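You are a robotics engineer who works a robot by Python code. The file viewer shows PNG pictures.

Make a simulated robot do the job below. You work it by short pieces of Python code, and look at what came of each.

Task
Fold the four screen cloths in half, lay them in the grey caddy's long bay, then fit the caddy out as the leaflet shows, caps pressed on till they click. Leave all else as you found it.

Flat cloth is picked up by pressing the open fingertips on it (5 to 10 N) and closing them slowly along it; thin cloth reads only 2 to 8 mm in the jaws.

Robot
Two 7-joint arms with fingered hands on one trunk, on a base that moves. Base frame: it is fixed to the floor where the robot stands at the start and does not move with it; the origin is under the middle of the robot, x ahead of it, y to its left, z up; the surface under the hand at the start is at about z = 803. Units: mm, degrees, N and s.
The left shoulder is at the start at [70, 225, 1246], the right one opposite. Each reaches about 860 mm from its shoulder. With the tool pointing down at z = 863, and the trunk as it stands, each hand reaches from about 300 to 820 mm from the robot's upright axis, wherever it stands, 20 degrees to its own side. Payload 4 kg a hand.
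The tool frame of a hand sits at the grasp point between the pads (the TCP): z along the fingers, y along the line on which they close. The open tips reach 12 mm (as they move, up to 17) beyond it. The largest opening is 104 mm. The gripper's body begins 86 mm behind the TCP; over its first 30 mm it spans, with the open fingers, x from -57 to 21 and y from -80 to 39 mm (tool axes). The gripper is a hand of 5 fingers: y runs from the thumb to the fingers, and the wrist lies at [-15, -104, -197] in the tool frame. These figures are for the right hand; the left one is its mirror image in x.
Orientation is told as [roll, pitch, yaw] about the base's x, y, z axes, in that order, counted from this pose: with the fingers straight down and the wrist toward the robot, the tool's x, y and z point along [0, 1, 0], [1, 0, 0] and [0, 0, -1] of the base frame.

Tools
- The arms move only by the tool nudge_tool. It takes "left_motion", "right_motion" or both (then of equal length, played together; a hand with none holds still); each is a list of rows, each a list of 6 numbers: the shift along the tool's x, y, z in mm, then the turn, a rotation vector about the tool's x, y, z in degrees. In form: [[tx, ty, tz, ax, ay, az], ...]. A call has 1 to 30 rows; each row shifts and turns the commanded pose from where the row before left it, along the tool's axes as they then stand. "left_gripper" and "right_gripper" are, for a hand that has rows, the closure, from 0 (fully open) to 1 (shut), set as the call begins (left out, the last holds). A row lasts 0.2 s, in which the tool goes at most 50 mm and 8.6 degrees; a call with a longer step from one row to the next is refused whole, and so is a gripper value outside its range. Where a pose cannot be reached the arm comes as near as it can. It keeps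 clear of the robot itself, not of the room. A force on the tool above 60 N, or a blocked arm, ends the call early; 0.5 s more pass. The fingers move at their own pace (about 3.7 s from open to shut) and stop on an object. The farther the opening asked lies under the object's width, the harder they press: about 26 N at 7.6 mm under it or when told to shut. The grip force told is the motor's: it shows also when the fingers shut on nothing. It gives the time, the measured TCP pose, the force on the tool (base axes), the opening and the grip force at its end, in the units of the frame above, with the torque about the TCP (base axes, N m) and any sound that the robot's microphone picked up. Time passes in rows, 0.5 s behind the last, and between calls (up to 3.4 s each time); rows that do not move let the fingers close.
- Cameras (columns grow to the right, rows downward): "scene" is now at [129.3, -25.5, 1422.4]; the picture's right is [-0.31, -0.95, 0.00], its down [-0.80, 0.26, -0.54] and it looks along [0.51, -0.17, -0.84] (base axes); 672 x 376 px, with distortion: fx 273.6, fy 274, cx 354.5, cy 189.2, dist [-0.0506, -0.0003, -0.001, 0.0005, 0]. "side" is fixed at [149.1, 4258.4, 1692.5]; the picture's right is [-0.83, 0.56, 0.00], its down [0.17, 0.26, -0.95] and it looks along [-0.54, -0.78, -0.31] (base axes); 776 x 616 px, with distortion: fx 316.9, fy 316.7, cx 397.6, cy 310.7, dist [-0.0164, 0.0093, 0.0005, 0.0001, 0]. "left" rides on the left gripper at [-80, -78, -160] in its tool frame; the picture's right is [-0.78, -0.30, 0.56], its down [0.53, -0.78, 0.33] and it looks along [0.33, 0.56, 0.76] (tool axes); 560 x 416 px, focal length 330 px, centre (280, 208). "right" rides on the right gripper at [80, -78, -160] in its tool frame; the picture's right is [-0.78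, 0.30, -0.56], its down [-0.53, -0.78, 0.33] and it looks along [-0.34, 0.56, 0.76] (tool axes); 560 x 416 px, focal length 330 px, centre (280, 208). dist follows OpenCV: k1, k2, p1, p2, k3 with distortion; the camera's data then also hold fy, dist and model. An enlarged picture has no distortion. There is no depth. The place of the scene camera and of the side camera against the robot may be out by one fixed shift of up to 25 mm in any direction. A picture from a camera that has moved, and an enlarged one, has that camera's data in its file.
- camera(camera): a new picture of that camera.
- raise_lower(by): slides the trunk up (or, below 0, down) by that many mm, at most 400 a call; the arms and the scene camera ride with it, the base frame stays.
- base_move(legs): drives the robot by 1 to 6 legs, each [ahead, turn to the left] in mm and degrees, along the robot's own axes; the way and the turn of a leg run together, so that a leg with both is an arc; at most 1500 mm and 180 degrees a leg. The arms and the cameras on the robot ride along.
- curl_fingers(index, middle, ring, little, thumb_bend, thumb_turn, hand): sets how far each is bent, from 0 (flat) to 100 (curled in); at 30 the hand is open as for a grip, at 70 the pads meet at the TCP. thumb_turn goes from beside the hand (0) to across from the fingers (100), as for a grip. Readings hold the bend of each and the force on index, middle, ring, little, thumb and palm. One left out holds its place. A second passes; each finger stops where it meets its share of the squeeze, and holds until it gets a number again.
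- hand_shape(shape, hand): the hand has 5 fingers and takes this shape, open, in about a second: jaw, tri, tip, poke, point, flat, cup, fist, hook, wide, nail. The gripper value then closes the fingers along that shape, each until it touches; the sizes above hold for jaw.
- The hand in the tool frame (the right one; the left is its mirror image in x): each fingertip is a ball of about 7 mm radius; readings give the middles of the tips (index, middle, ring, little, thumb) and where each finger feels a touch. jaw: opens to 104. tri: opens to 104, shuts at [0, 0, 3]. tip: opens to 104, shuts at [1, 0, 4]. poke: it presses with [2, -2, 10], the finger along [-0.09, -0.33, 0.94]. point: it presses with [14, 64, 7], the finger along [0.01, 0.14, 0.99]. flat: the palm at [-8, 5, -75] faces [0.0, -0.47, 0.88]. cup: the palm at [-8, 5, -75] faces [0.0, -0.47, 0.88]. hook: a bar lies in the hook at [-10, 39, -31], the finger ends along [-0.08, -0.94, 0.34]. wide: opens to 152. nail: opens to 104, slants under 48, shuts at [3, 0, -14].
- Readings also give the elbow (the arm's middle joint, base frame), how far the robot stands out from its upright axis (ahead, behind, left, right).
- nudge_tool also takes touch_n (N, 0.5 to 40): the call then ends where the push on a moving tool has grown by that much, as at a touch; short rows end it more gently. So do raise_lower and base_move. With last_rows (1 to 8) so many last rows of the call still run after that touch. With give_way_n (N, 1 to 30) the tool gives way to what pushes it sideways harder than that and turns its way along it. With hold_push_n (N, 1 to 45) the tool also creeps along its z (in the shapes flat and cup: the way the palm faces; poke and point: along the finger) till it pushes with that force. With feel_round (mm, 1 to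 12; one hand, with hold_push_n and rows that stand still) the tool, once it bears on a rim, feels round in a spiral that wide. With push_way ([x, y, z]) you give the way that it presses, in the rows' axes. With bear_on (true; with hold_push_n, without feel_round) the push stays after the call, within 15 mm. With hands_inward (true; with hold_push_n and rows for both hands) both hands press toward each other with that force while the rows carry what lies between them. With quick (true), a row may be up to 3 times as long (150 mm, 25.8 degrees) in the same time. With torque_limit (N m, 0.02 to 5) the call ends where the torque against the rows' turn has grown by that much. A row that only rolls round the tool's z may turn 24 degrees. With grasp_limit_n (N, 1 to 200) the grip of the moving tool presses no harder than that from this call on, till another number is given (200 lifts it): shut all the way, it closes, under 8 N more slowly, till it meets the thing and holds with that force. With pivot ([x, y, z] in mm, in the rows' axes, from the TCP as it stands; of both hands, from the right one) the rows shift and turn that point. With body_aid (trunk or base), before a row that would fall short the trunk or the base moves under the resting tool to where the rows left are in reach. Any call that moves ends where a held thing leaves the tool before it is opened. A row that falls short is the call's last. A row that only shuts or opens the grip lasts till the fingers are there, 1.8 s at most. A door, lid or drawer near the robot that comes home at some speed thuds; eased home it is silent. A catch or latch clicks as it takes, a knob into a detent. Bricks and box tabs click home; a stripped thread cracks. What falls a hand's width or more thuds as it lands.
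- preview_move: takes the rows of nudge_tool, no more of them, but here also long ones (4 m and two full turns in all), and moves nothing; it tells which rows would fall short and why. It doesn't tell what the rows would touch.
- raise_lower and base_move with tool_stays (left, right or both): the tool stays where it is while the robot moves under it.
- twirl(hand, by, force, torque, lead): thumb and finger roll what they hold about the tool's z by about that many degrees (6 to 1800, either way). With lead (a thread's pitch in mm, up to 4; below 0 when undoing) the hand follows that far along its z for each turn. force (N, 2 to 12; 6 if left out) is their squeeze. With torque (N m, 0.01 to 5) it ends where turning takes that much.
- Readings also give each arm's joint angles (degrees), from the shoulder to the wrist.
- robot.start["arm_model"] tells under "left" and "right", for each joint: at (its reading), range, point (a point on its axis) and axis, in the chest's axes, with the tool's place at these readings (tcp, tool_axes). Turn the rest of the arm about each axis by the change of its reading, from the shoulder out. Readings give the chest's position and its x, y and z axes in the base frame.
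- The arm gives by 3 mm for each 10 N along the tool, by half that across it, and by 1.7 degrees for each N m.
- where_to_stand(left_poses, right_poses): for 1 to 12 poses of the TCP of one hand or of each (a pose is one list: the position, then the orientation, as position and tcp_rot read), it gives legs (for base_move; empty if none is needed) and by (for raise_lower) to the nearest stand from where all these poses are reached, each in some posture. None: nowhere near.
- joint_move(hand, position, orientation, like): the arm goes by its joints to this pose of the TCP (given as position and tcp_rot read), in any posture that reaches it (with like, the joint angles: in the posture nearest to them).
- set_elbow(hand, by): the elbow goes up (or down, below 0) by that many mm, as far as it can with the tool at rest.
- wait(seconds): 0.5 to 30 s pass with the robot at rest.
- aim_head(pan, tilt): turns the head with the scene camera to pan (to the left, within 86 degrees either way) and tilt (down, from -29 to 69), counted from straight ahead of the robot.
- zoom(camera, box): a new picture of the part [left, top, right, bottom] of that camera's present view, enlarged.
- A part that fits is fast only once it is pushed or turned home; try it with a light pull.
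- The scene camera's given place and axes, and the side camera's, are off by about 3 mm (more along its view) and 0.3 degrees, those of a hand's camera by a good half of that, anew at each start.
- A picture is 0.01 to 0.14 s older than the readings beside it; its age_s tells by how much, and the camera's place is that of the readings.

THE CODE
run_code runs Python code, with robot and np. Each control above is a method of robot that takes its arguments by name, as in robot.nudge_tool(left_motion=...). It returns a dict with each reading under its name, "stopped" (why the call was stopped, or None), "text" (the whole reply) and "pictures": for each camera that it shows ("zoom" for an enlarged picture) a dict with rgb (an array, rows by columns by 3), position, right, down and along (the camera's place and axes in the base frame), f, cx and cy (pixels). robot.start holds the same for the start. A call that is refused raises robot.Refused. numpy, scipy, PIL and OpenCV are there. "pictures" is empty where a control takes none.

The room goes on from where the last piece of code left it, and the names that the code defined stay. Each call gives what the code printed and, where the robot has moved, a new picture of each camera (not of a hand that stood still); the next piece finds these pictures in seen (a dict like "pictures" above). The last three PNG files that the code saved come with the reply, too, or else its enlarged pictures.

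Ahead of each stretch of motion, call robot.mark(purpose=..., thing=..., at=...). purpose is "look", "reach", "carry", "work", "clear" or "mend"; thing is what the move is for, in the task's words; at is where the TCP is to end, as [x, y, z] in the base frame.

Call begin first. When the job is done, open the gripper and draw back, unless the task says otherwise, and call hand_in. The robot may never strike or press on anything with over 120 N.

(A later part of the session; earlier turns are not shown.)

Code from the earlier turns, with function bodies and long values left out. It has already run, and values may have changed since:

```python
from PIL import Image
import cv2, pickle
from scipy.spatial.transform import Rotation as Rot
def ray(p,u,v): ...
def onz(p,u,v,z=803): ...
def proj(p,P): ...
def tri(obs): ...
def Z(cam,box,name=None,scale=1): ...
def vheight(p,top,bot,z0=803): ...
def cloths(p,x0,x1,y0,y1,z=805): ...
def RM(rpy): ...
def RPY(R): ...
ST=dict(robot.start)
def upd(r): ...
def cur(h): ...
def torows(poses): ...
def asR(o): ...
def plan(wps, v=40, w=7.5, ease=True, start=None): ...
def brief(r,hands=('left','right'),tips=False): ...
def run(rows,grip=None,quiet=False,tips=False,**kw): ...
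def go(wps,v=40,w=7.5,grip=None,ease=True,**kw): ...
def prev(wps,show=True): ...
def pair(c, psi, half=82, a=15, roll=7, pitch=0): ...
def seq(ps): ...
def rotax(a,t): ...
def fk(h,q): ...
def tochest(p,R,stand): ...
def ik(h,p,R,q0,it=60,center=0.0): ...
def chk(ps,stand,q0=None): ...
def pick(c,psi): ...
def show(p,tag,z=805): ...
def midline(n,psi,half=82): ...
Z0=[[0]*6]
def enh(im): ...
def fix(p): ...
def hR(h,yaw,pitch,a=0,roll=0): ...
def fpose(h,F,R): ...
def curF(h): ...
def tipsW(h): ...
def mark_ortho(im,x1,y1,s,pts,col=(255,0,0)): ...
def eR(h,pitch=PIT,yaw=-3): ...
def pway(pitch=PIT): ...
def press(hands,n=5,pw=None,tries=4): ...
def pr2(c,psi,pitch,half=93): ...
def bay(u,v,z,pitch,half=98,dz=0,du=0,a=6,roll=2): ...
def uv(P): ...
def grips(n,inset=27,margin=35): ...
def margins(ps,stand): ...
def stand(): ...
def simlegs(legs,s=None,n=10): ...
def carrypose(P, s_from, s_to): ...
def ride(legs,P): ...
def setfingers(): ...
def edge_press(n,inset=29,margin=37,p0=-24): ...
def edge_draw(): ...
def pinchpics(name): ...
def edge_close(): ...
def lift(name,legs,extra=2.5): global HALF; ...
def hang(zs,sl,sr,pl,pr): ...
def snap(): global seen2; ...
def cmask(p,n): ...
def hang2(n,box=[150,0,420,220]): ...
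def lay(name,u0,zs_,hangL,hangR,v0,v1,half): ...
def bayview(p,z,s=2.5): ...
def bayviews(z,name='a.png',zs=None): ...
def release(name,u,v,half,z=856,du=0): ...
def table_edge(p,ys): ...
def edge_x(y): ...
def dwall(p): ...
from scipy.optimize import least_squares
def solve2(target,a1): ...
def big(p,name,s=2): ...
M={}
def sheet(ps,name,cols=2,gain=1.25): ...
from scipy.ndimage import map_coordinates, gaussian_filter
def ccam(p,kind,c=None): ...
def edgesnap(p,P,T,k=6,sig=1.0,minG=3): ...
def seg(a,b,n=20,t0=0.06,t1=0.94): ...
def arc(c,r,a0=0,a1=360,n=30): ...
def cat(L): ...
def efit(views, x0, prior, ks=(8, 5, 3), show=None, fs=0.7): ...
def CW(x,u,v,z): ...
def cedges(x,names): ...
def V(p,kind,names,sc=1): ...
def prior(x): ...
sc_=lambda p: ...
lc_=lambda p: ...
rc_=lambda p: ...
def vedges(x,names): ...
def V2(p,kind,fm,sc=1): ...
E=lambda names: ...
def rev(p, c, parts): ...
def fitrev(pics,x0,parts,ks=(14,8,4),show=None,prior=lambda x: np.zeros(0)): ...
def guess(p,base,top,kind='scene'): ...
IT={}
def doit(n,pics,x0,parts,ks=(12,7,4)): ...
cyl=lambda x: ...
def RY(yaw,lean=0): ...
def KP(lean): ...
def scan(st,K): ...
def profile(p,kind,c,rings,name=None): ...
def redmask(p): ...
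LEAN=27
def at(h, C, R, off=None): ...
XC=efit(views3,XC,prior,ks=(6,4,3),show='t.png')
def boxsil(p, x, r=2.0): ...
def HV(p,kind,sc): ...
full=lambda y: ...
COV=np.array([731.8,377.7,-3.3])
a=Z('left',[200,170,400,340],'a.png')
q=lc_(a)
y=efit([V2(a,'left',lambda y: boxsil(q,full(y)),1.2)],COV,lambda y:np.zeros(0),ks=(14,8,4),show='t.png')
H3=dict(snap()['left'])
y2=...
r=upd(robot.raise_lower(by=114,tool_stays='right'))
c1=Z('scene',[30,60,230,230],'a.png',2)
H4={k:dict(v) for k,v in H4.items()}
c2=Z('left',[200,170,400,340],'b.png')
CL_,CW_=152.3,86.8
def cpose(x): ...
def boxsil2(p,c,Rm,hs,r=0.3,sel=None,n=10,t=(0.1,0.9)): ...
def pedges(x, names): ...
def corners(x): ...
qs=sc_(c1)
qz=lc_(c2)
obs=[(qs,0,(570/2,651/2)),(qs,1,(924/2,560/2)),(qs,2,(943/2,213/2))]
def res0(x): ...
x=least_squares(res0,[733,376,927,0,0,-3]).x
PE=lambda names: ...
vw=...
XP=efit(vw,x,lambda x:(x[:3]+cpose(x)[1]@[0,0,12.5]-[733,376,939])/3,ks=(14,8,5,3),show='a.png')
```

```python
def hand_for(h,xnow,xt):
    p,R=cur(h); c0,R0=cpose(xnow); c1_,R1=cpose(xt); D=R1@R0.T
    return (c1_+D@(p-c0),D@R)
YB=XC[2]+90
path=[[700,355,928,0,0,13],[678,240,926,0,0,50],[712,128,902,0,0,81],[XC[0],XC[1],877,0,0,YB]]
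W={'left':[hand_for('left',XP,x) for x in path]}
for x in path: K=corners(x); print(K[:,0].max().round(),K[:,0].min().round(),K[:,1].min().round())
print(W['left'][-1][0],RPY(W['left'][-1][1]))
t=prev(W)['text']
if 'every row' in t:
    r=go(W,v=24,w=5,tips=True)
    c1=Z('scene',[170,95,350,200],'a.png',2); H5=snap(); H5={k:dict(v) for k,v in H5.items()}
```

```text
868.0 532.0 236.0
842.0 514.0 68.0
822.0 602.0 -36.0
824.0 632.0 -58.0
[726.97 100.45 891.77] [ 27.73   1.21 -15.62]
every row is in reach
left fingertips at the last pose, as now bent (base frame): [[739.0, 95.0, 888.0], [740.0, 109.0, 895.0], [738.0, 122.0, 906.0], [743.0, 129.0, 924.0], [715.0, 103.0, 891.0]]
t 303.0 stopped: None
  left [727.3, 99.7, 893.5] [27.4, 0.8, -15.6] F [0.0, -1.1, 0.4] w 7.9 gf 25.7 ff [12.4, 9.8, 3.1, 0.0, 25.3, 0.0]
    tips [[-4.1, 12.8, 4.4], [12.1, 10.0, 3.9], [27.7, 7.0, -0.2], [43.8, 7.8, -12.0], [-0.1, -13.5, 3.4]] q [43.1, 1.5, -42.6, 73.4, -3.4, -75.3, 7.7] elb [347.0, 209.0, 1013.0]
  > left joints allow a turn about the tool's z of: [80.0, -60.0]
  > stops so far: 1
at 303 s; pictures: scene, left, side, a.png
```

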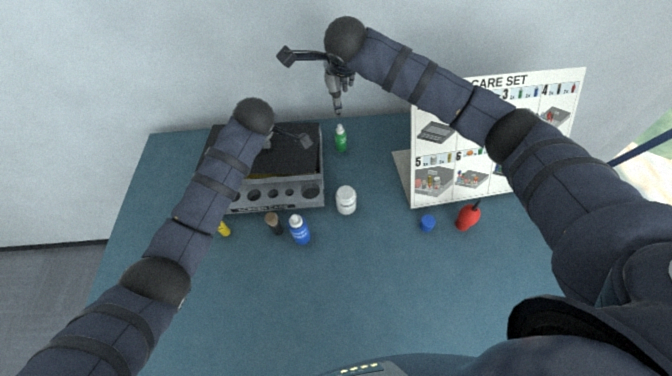

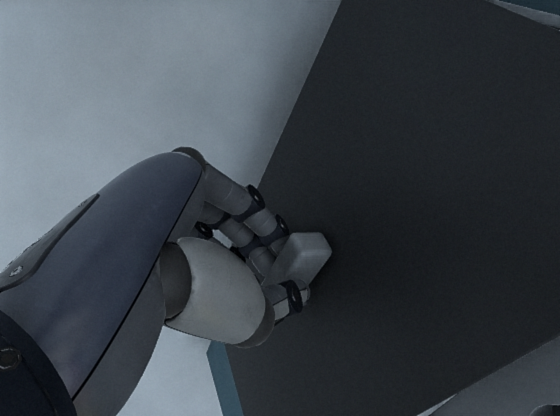

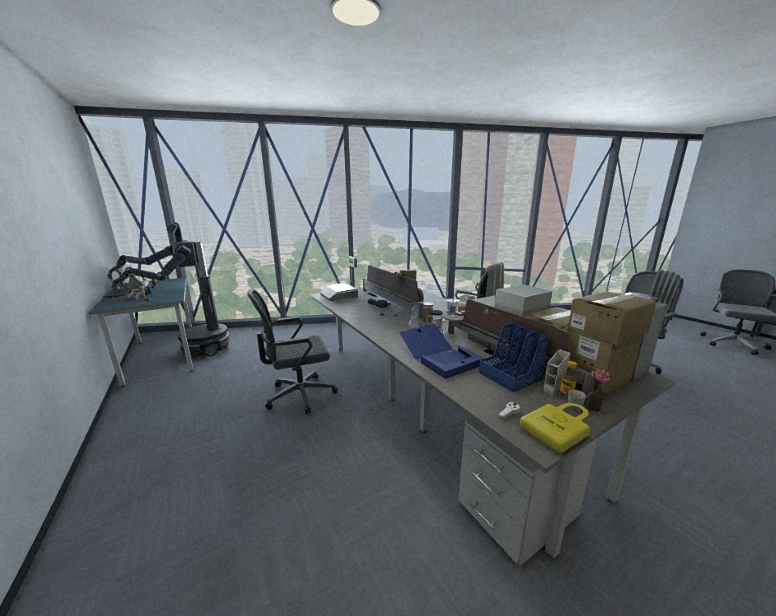

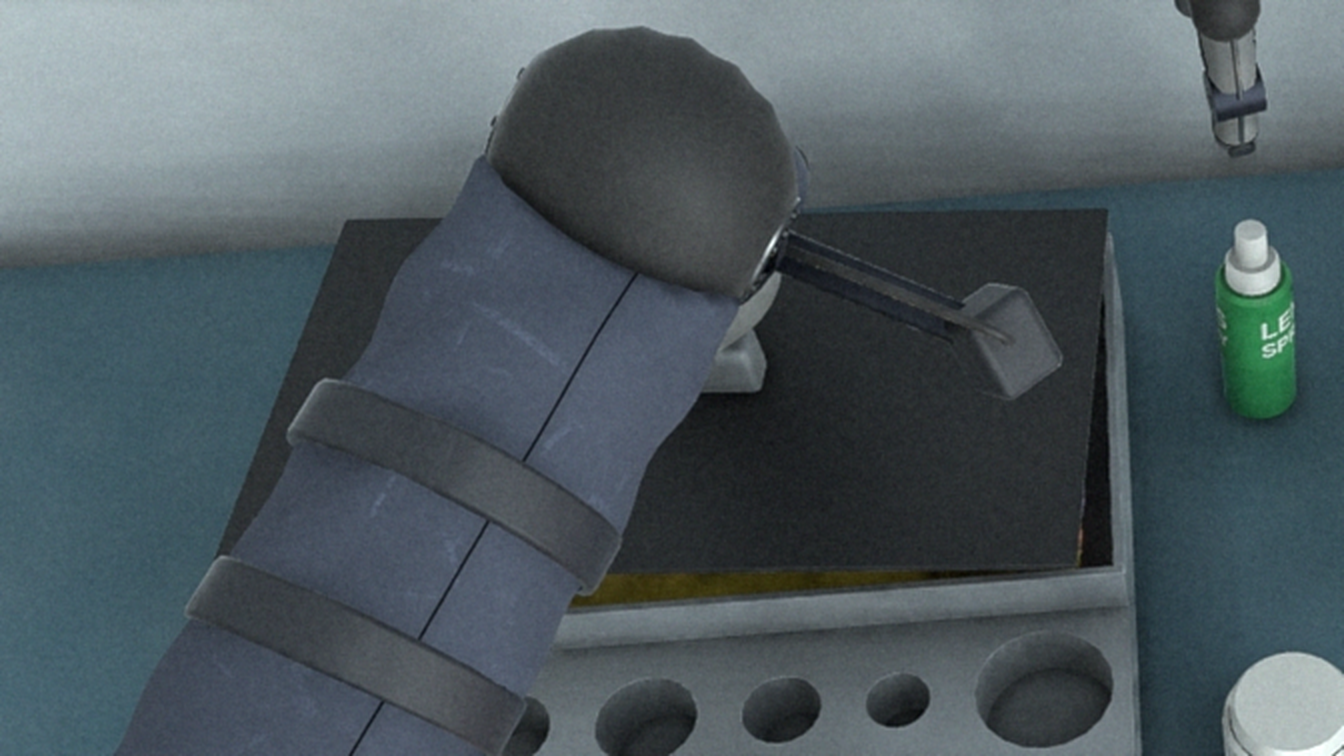

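```python
c3=Z('right',[0,60,260,416]); sheet([H5['right'],c3],'b.png',gain=1.4)
qs=sc_(c1); p,R=cur('left')
obs=[(qs,2,(345/2,219/2)),(qs,1,(1107/2,209/2)),(qs,0,(1076/2,563/2))]
def res0(x):
    K=corners(x); c,Rm=cpose(x); o=[proj(p_,K[i])[0]-u for p_,i,u in obs]
    o.append((c+Rm@[0,0,15]-p)*0.5); return np.concatenate(o)
x=least_squares(res0,[727,100,878,0,0,82]).x; print(x,res0(x))
vw=[V2(c1,'scene',PE([('y-','T',0.02,0.38),('y-','T',0.88,0.98),('x+','T',0.03,0.6),('x-','T',0.03,0.35),('y+','B',0.15,0.5)]),0.8),V2(H5['left'],'left',PE([('y-','T',0.05,0.55),('y+','T',0.35,0.55),('x-','T',0.35,0.8)]),0.6),V2(H5['right'],'right',PE([('y-','T',0.02,0.4),('x-','T',0.03,0.3)]),0.6)]
XP=efit(vw,x,lambda x:(x[:3]+cpose(x)[1]@[0,0,15]-p)/4,ks=(10,6,4,3),show='a.png'); print(XP,'\n', corners(XP))
```

```text
[726.7  105.29 878.12  -0.02   0.57  81.37] [-0.05 -0.09  0.77 -0.02  0.34 -0.16 -0.29  2.87 -0.19]
100 med 0.34 | 33 med 0.53 | 40 med 0.59 | 
[726.94 104.39 877.85  -0.53   0.32  81.84] 
 [[619.41 -34.05 877.89]
 [791.24 -58.68 879.48]
 [834.48 242.83 877.8 ]
 [662.64 267.46 876.21]]
at 303 s; pictures: b.png, a.png
```

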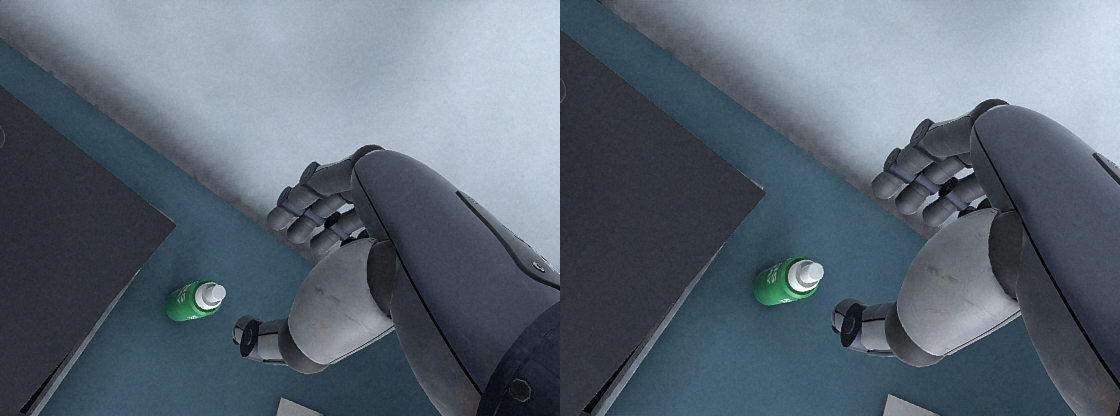

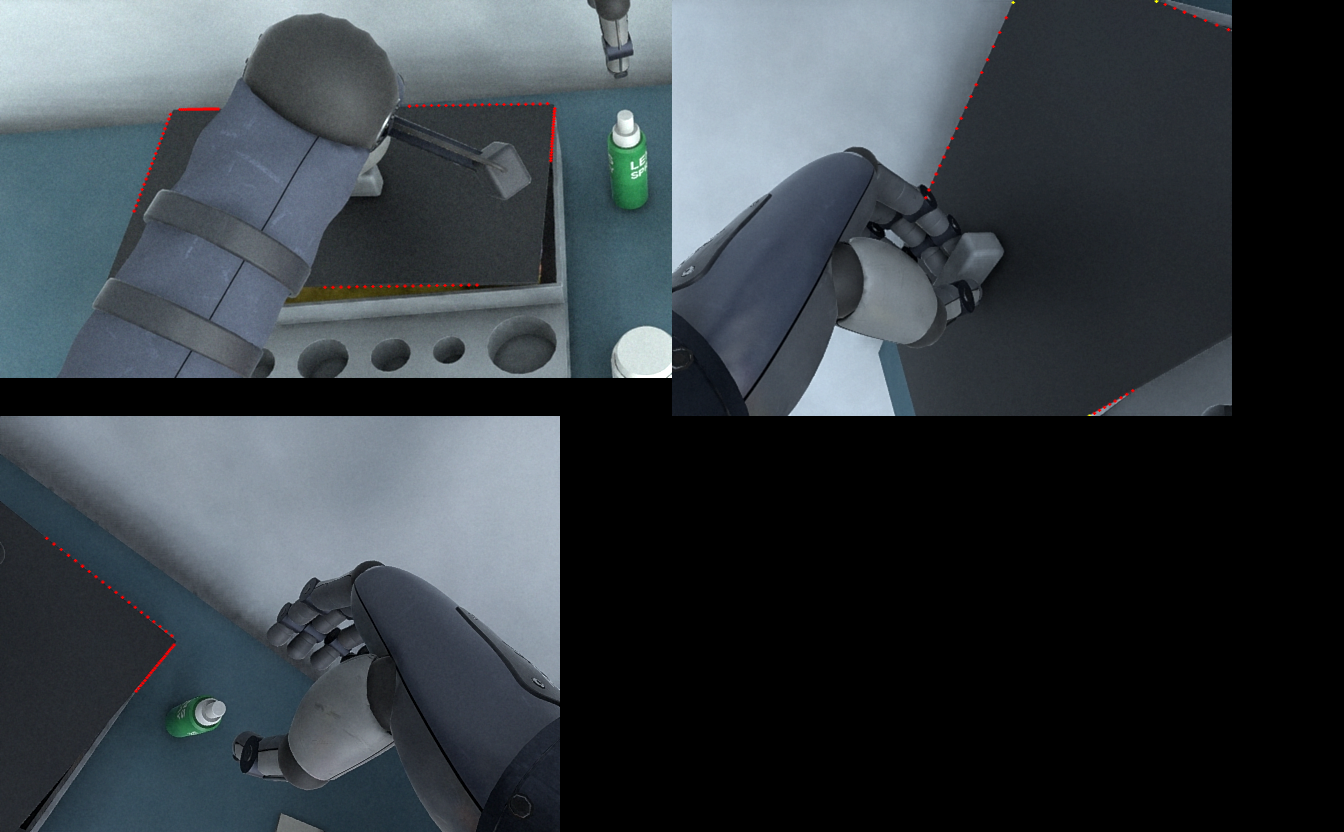

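```python
tgt=[XC[0],XC[1],867.5,0,0,YB]
r=go({'left':[hand_for('left',XP,tgt)]},v=3,w=1.0,tips=True)
def measure_cover(x,show='a.png'):
    global c1,H5
    c1=Z('scene',[170,95,350,200]); H5=snap(); H5={k:dict(v) for k,v in H5.items()}; p=cur('left')[0]; c4=Z('right',[0,90,230,416]); c5=Z('scene',[270,110,350,200])
    vw=[V2(c1,'scene',PE([('y-','T',0.02,0.38),('y-','T',0.9,0.98),('x+','T',0.03,0.55),('y+','B',0.05,0.45)]),0.8),V2(H5['left'],'left',PE([('y-','T',0.05,0.55),('y+','T',0.35,0.55),('x-','T',0.35,0.8)]),0.6),V2(c4,'right',PE([('y-','T',0.02,0.35),('x-','T',0.05,0.95)]),0.6),V2(c5,'scene',PE([('y-','T',0.01,0.2),('x-','T',0.05,0.95)]),1)]
    X=efit(vw,x,lambda y:(y[:3]+cpose(y)[1]@[0,0,15]-p-[-0.4,4.7,-0.7])/3,ks=(8,5,3,2),show=show); print(X,'off',X[:2]-XC[:2],X[5]-YB,'\n',corners(X)); return X
XP=measure_cover(np.array(tgt))
```

```text
t 304.9 stopped: None
  left [728.2, 95.0, 882.9] [28.0, 1.4, -11.0] F [0.2, -0.7, -0.7] w 7.9 gf 25.9 ff [10.2, 9.4, 4.2, 0.0, 23.6, 0.0]
    tips [[-6.5, 11.4, 4.5], [11.0, 12.0, 4.5], [27.9, 6.7, -0.5], [43.8, 7.8, -12.0], [0.8, -14.4, 3.0]] q [43.8, -1.2, -43.1, 68.8, -7.3, -76.4, 12.2] elb [352.0, 194.0, 1016.0]
  > left joints allow a turn about the tool's z of: [80.0, -50.0]
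  > stops so far: 1
46 med 0.39 | 23 med 0.30 | 22 med 0.76 | 31 med 1.08 | 
[730.21  98.52 861.86  -0.36  -1.69  82.95] off [ 2.5  -1.11] -3.4525640446967714 
 [[625.39 -41.89 856.83]
 [797.67 -63.23 857.91]
 [835.04 238.94 866.88]
 [662.76 260.28 865.8 ]]
at 305 s; pictures: scene, left, side, a.png
```

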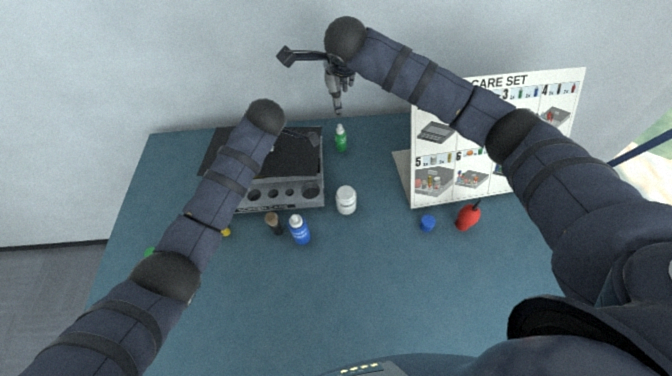

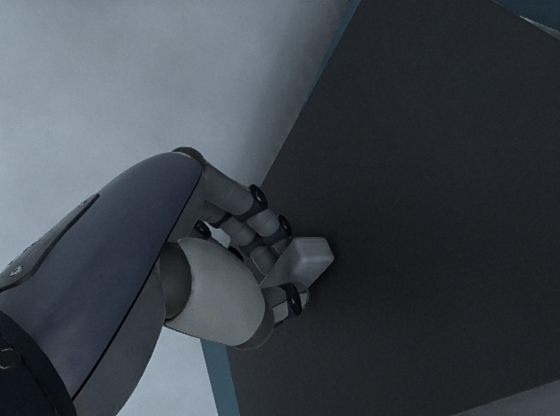

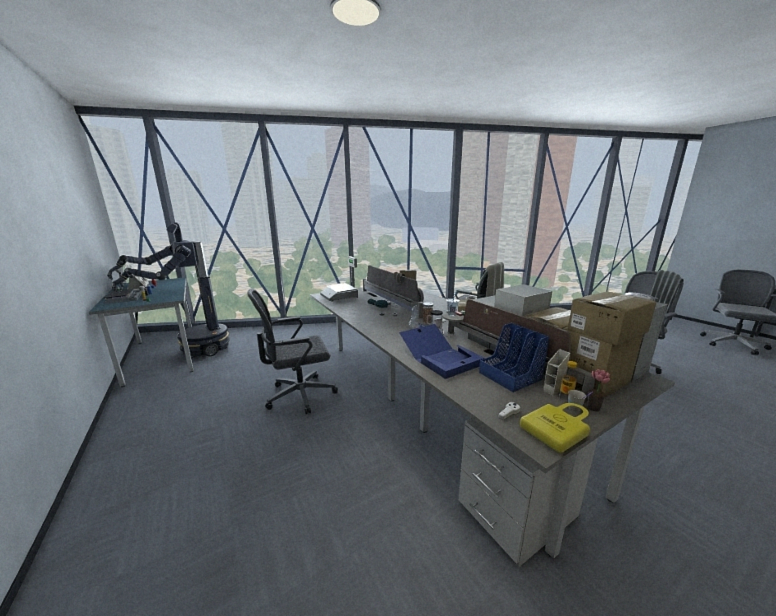

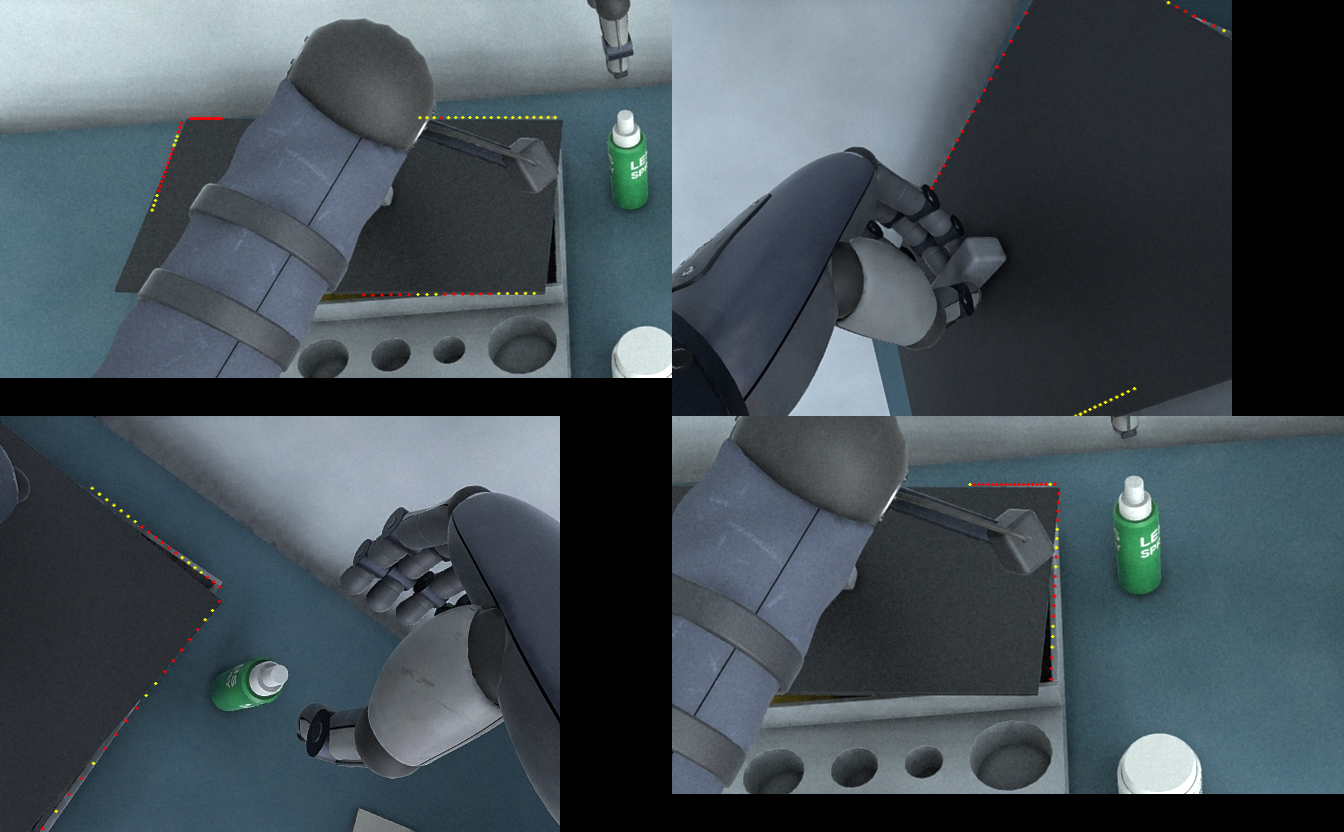

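```python
def darkcorners(p):
    g=cv2.GaussianBlur(p['rgb'].astype(np.uint8),(3,3),0); return g
qs=sc_(c1); p,R=cur('left')
obs=[(qs,2,(185,119)),(qs,1,(562,120)),(qs,0,(544,291)),(qs,3,(116,290))]
x=least_squares(res0,[727,100,868,0,0,80]).x; print(x,res0(x))
XP=measure_cover(x,show=None)
for i in range(2):
    r=upd(robot.wait(seconds=0.7)); print(r['left_fingertips'],r['left_finger forces'],r.get('left_mean force'))
    XP=measure_cover(XP,show='a.png')
```

```text
[727.55 101.08 865.59   1.4   -0.16  80.95] [ 0.94 -0.28  0.19 -0.57  1.21  0.11 -1.17  0.23 -0.15  2.99 -1.16]
[726.13 100.37 867.36   1.24  -0.1   80.78] off [-1.58  0.74] -5.625929199731232 
 [[616.06 -36.05 868.97]
 [787.38 -63.86 865.23]
 [836.2  236.8  865.75]
 [664.89 264.61 869.49]]
[[-6.5, 11.4, 4.5], [11.0, 12.0, 4.5], [27.9, 6.7, -0.5], [43.8, 7.8, -12.0], [0.8, -14.4, 3.0]] [10.3, 9.2, 3.9, 0.1, 23.6, 0.0] [0.13, -0.87, -0.62]
74 med 0.15 | 24 med 0.60 | 29 med 0.58 | 40 med 0.52 | 
[726.66 100.43 867.14   0.96  -0.23  81.03] off [-1.06  0.79] -5.373502372141459 
 [[617.18 -36.48 867.99]
 [788.63 -63.54 865.07]
 [836.13 237.34 866.28]
 [664.68 264.39 869.2 ]]
[[-6.5, 11.4, 4.5], [11.0, 12.0, 4.5], [28.2, 6.3, 0.0], [43.8, 7.8, -12.0], [0.6, -14.1, 3.1]] [11.2, 8.7, 3.7, 0.1, 23.8, 0.0] [0.1, -0.88, -0.6]
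76 med 0.17 | 27 med 0.59 | 28 med 0.67 | 39 med 0.56 | 
[726.74 100.24 867.02   0.49  -0.16  81.67] off [-0.98  0.6 ] -4.734698600978575 
 [[618.78 -37.87 867.34]
 [790.55 -63.03 865.86]
 [834.69 238.36 866.7 ]
 [662.93 263.51 868.19]]
at 306 s; pictures: scene, side, a.png
```

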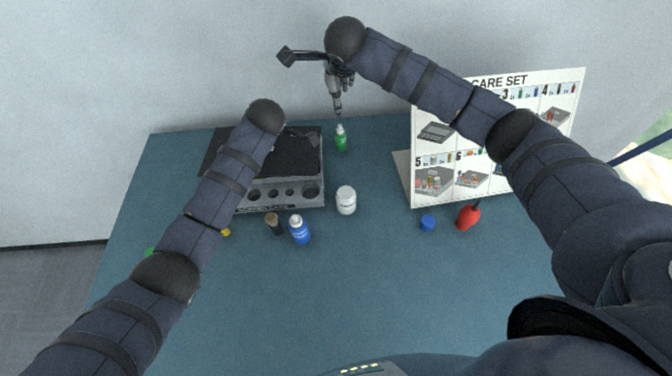

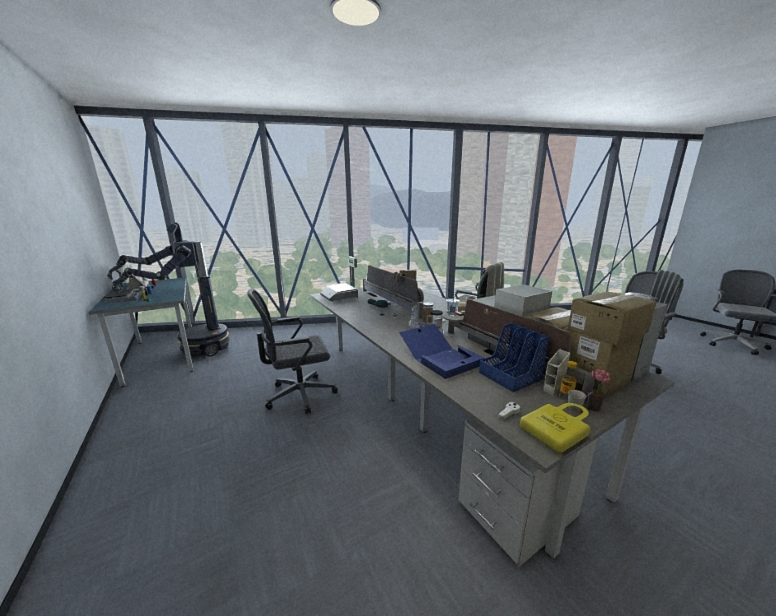

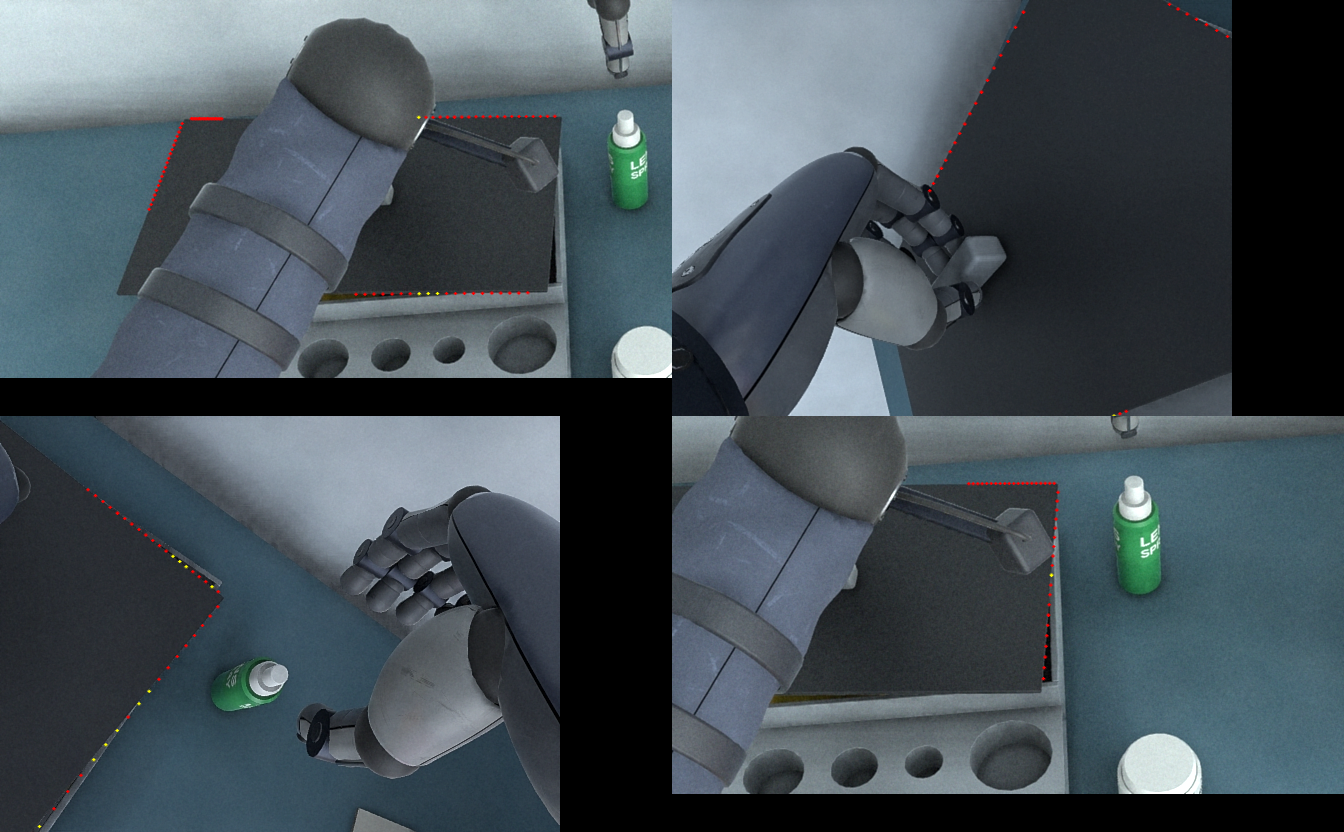

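```python
tgt=[XC[0],XC[1],867.5,0,0,YB-0.4]
r=go({'left':[hand_for('left',XP,tgt)]},v=3,w=1.5,ease=False,tips=True)
def cover_init(x):
    # best yaw by the darkness of the outline's inside in the scene zoom
    p=Z('scene',[170,95,350,200]); q=sc_(p); best=[]
    for dy in np.arange(-8,8.1,0.5):
        y=x.copy(); y[5]+=dy; P,T=pedges(y,[('y-','T',0.02,0.3),('y-','T',0.9,0.98),('x+','T',0.03,0.5),('x+','T',0.85,0.98),('y+','B',0.03,0.3),('x-','T',0.05,0.95)])
        c,Rm=cpose(y); n=np.cross(T,Rm[:,2]); n*=np.sign(((P-c)*n).sum(1))[:,None]; g=p['rgb'].mean(2)
        a,b=proj(q,P+3*n),proj(q,P-3*n); best.append(((map_coordinates(g,a.T[::-1],order=1)-map_coordinates(g,b.T[::-1],order=1)).mean(),y))
    return max(best,key=lambda a:a[0])[1]
XP=measure_cover(cover_init(np.array(tgt)))
```

```text
t 307.2 stopped: None
  left [729.8, 94.8, 883.3] [27.9, 1.0, -6.8] F [0.6, 0.6, -1.4] w 7.9 gf 25.8 ff [11.3, 8.7, 3.8, 0.1, 24.1, 0.0]
    tips [[-6.5, 11.4, 4.5], [10.5, 10.5, 3.9], [28.2, 6.3, 0.0], [43.8, 7.8, -12.0], [0.6, -14.1, 3.1]] q [46.0, -1.2, -46.4, 66.5, -6.9, -78.0, 18.4] elb [360.0, 194.0, 1025.0]
  > left joints allow a turn about the tool's z of: [80.0, -50.0]
  > stops so far: 1
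75 med 0.16 | 24 med 1.18 | 39 med 0.28 | 34 med 0.76 | 
[728.43 100.31 866.44  -0.4   -0.15  87.25] off [0.72 0.67] 0.8521043053082593 
 [[634.44 -47.66 865.43]
 [807.83 -55.98 866.64]
 [822.43 248.27 867.45]
 [649.03 256.59 866.24]]
at 307 s; pictures: scene, left, side, a.png
```

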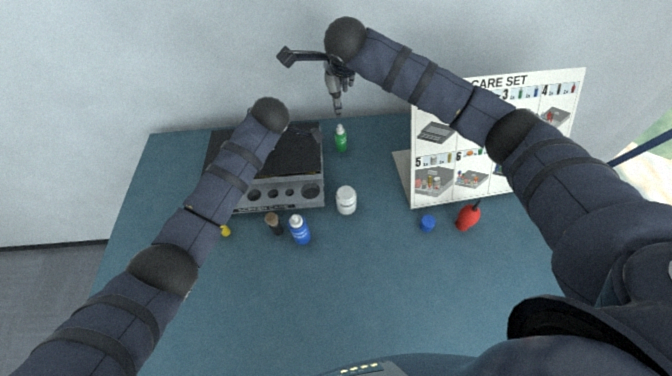

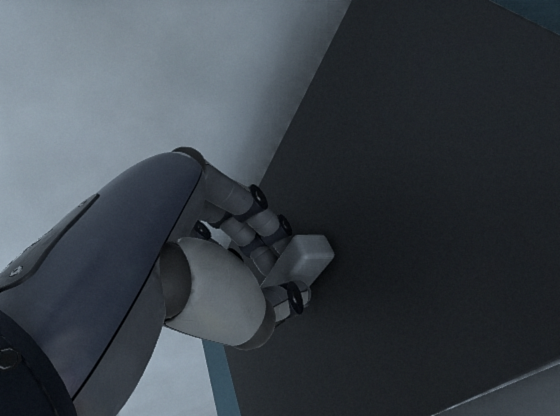

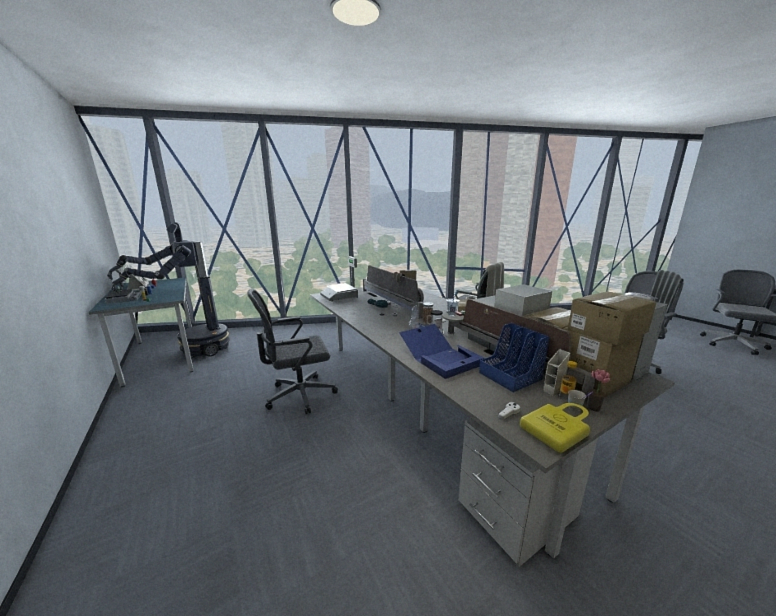

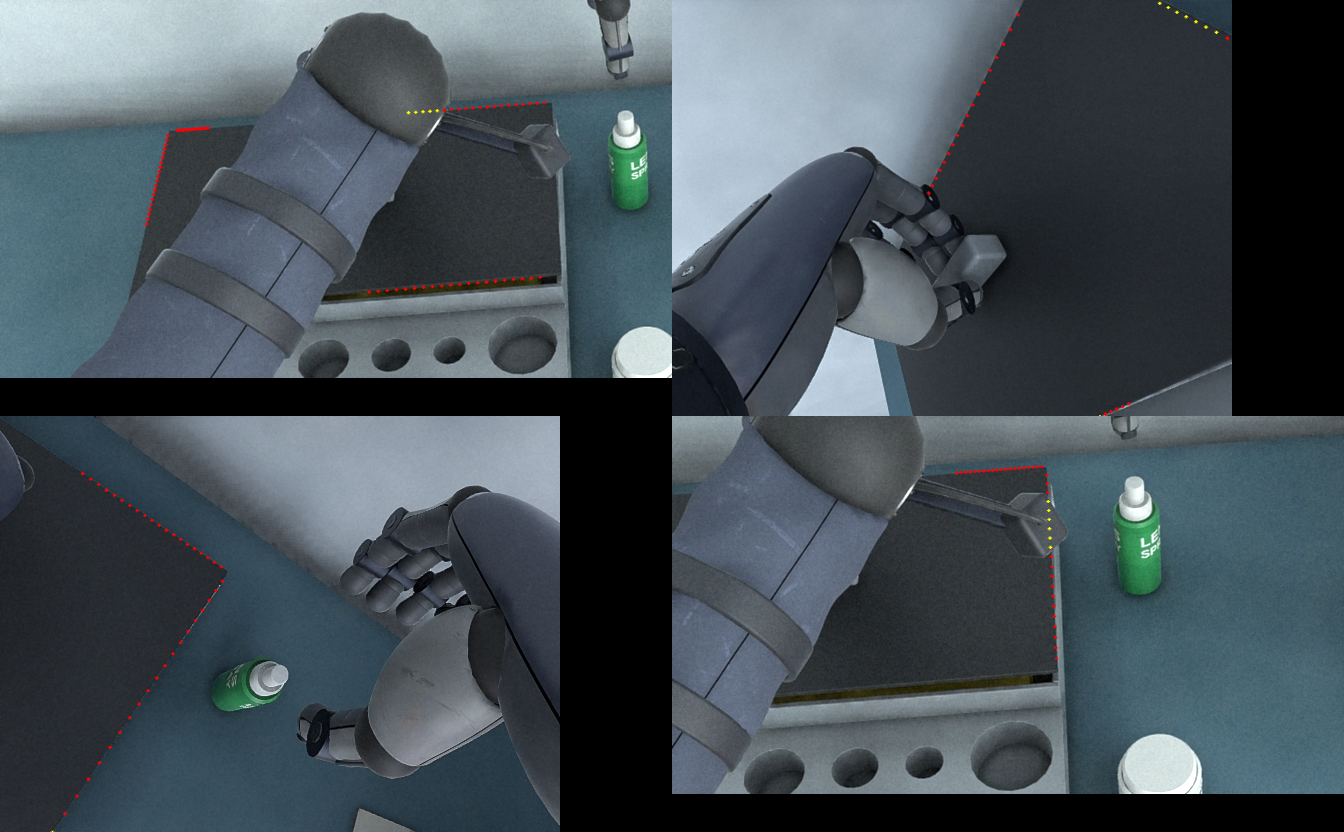

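```python
Wc=[hand_for('left',XP,[XC[0],XC[1],z,0,0,YB-d]) for z,d in((865.5,0.6),(862.5,0.7),(859.5,0.8),(857,0.9),(855,0.9),(854,0.9))]
rows=torows([cur('left')]+Wc)
r=run({'left':rows},touch_n=6,tips=True)
XP=measure_cover(cover_init(np.array([XC[0],XC[1],XP[2]+(cur('left')[0][2]-883.3),0,0,YB])))
```

```text
t 308.7 stopped: stopped in row 5 (left hand): the force on the tool changed by as much as was asked; the commanded pose now lies on the row's line, as far along as the tool got
  left [729.4, 93.6, 879.1] [27.6, 1.2, -8.6] F [-1.7, 0.1, -1.1] w 7.9 gf 25.7 ff [11.6, 8.9, 3.7, 0.0, 24.4, 0.0]
    tips [[-6.5, 11.4, 4.5], [10.5, 10.5, 3.9], [28.2, 6.3, 0.0], [43.8, 7.8, -12.0], [0.6, -14.1, 3.1]] q [45.5, -0.8, -46.4, 66.8, -5.9, -76.7, 17.0] elb [358.0, 196.0, 1023.0]
  > left joints allow a turn about the tool's z of: [80.0, -50.0]
  > stops so far: 1
  > stopped in row 5 (left hand): the force on the tool changed by as much as was asked; the commanded pose now lies on the row's line, as far along as the tool got
74 med 0.28 | 26 med 0.19 | 38 med 0.28 | 37 med 0.28 | 
[727.67  98.92 860.39  -2.25  -0.16  85.95] off [-0.04 -0.72] -0.4470782639666453 
 [[630.41 -46.87 856.57]
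 [803.45 -59.13 863.38]
 [824.93 244.71 864.21]
 [651.9  256.97 857.4 ]]
at 309 s; pictures: scene, left, side, a.png
```

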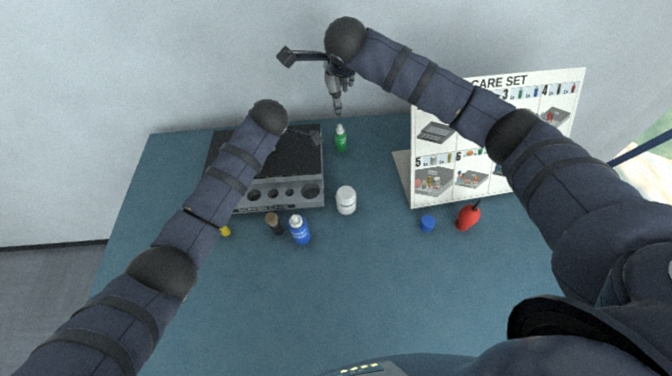

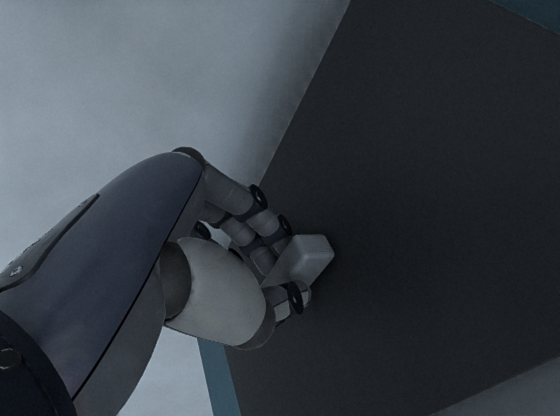

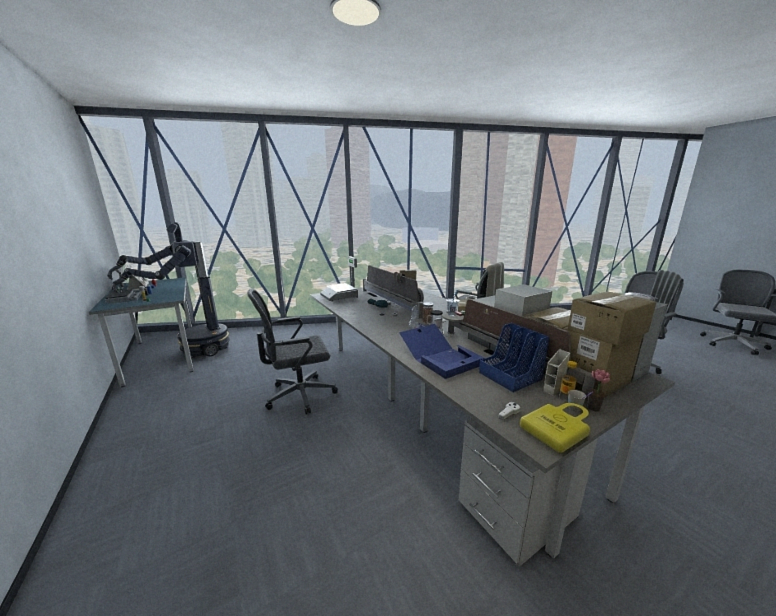

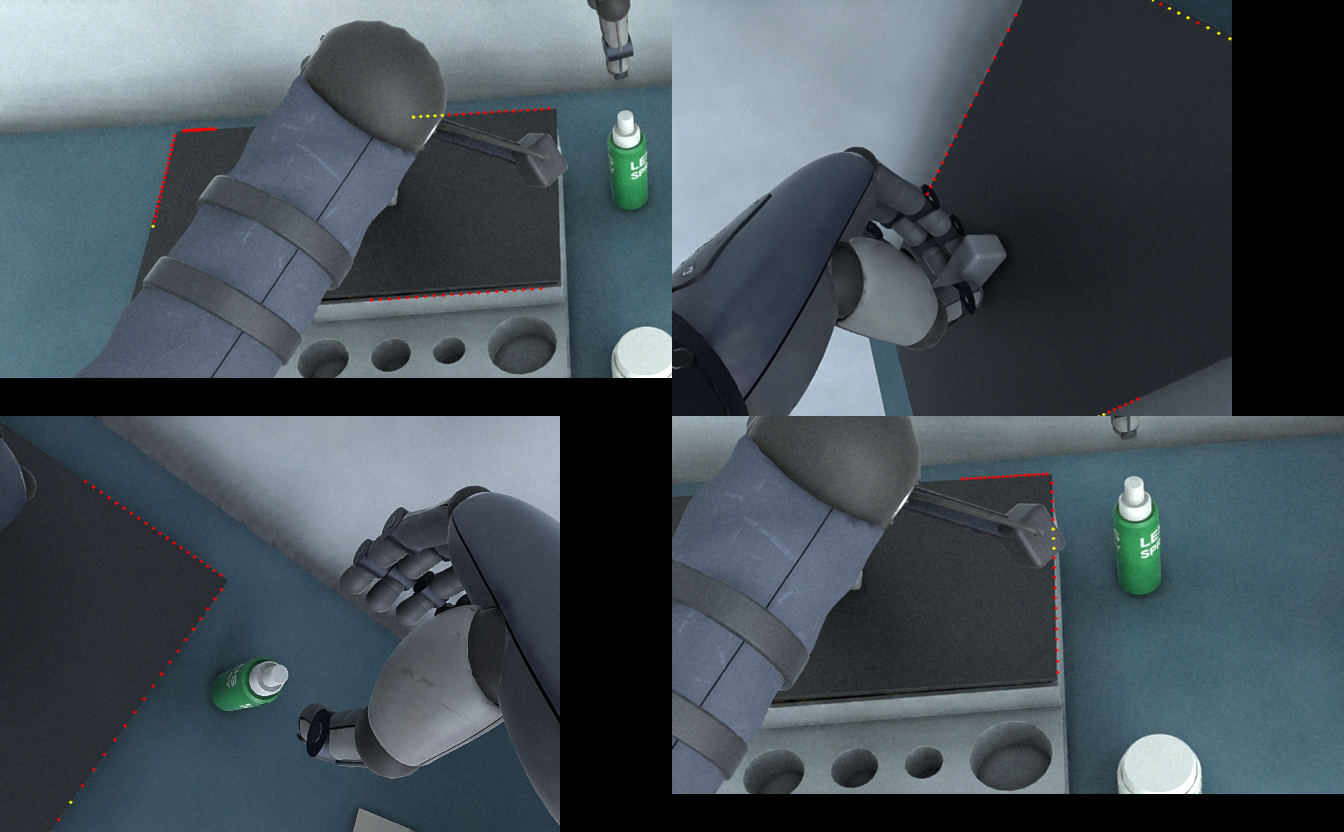

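```python
d1=Z('scene',[290,160,335,185]); d2=Z('scene',[295,115,340,140]); d3=Z('right',[130,180,210,240]); d4=Z('right',[0,330,110,416]); d5=Z('scene',[190,120,240,190]); d6=Z('left',[440,340,560,416])
def drawrim(p,kind):
    q=ccam(p,kind); im=np.ascontiguousarray(np.clip(p['rgb']*1.6,0,255).astype(np.uint8))
    K=np.array([CW(XC,a*86.8,b*152.35,853) for a,b in((-1,1),(-1,-1),(1,-1),(1,1))])
    for i in range(4):
        for u in proj(q,seg(K[i],K[(i+1)%4],60,0,1)[0]):
            if abs(u).max()<5e3: cv2.circle(im,(int(u[0]),int(u[1])),1,(255,255,0),-1)
    return im
sheet([drawrim(d1,'scene'),drawrim(d2,'scene'),drawrim(d3,'right'),drawrim(d4,'right'),drawrim(d5,'scene'),drawrim(d6,'left')],'a.png',gain=1)
```

```text
at 309 s; pictures: a.png
```

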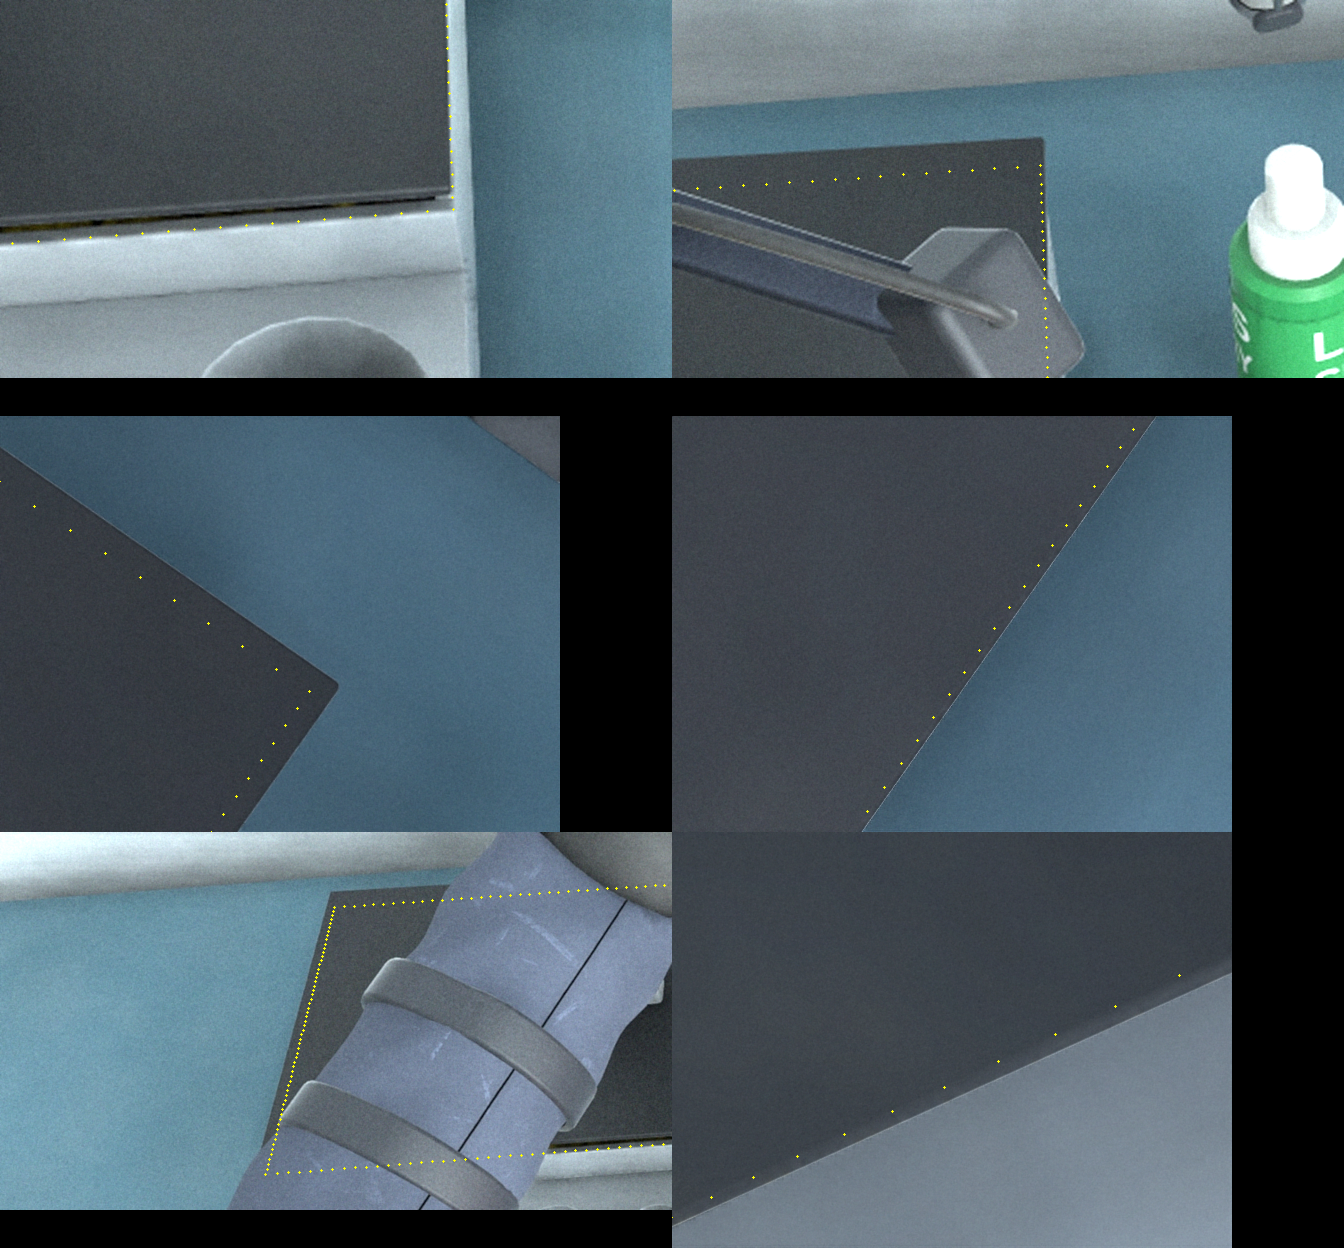

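```python
gparts=lambda x:[('near',14.7,803),('side',14.7,805,860),('far',5.5,897,60)]
for nm,p in (('before',M['r2']),('now',Z('right',[20,180,280,400]))):
    print(nm,fitrev([(p,'right',0.8)],IT['green'][:2]+[2.4,-2.2],gparts,ks=(8,5,3)))
print('scene',fitrev([(Z('scene',[300,115,380,160]),'scene',1)],IT['green'][:2]+[2.4,-2.2],gparts,ks=(8,5,3)))
def measure2(x,show='a.png',extra=True):
    e1=Z('scene',[240,115,340,171]); e2=Z('scene',[180,118,250,190]); e3=Z('right',[0,90,230,416]); e4=Z('scene',[255,150,335,195]); e5=snap()['left']; e5=dict(e5)
    vw=[V2(e1,'scene',PE([('y-','T',0.01,0.3),('x-','T',0.02,0.2)]),1),V2(e2,'scene',PE([('y-','T',0.9,0.99),('x+','T',0.02,0.45)]),0.8),V2(e3,'right',PE([('y-','T',0.02,0.35),('x-','T',0.05,0.95)]),0.6),V2(e4,'scene',PE([('x-','T',0.6,0.97)]),1),V2(e5,'left',PE([('y-','T',0.05,0.55)]),0.6)]
    X=efit(vw,x,lambda y:np.array([(y[2]-x[2])/3,y[3]/1.5,y[4]/1.5]),ks=(6,4,3),show=show); d=X[:2]-XC[:2]; a=np.radians(XC[2]); print(X,'off u,v %.2f %.2f yaw %.2f'%(d@[np.cos(a),np.sin(a)],d@[-np.sin(a),np.cos(a)],X[5]-YB),'\n',corners(X)[:,2]); return X,e4
XP,e4=measure2(np.array([727.7,99,863,0,0,86.0]))
q=sc_(d1); print(proj(q,corners(XP)[0]), onz(q,449,186,corners(XP)[0][2]), corners(XP)[0])
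im=Image.open('a.png'); im.resize((im.size[0]*3//4,im.size[1]*3//4)).save('a.png'); big(e4,'b.png')
```

```text
before [ 751.44 -111.26]
now [ 751.44 -111.18]
scene [ 751.88 -111.22]
40 med 0.31 | 40 med 0.19 | 39 med 0.22 | 20 med 0.32 | 18 med 0.41 | 
[727.85  98.78 861.65  -1.15  -0.14  85.98] off u,v 0.19 -0.85 yaw -0.43 
 [859.53 863.01 863.77 860.29]
[[450.86 194.23]] [632.69 -46.86 859.53] [630.6  -47.05 859.53]
at 309 s; pictures: a.png, b.png
```

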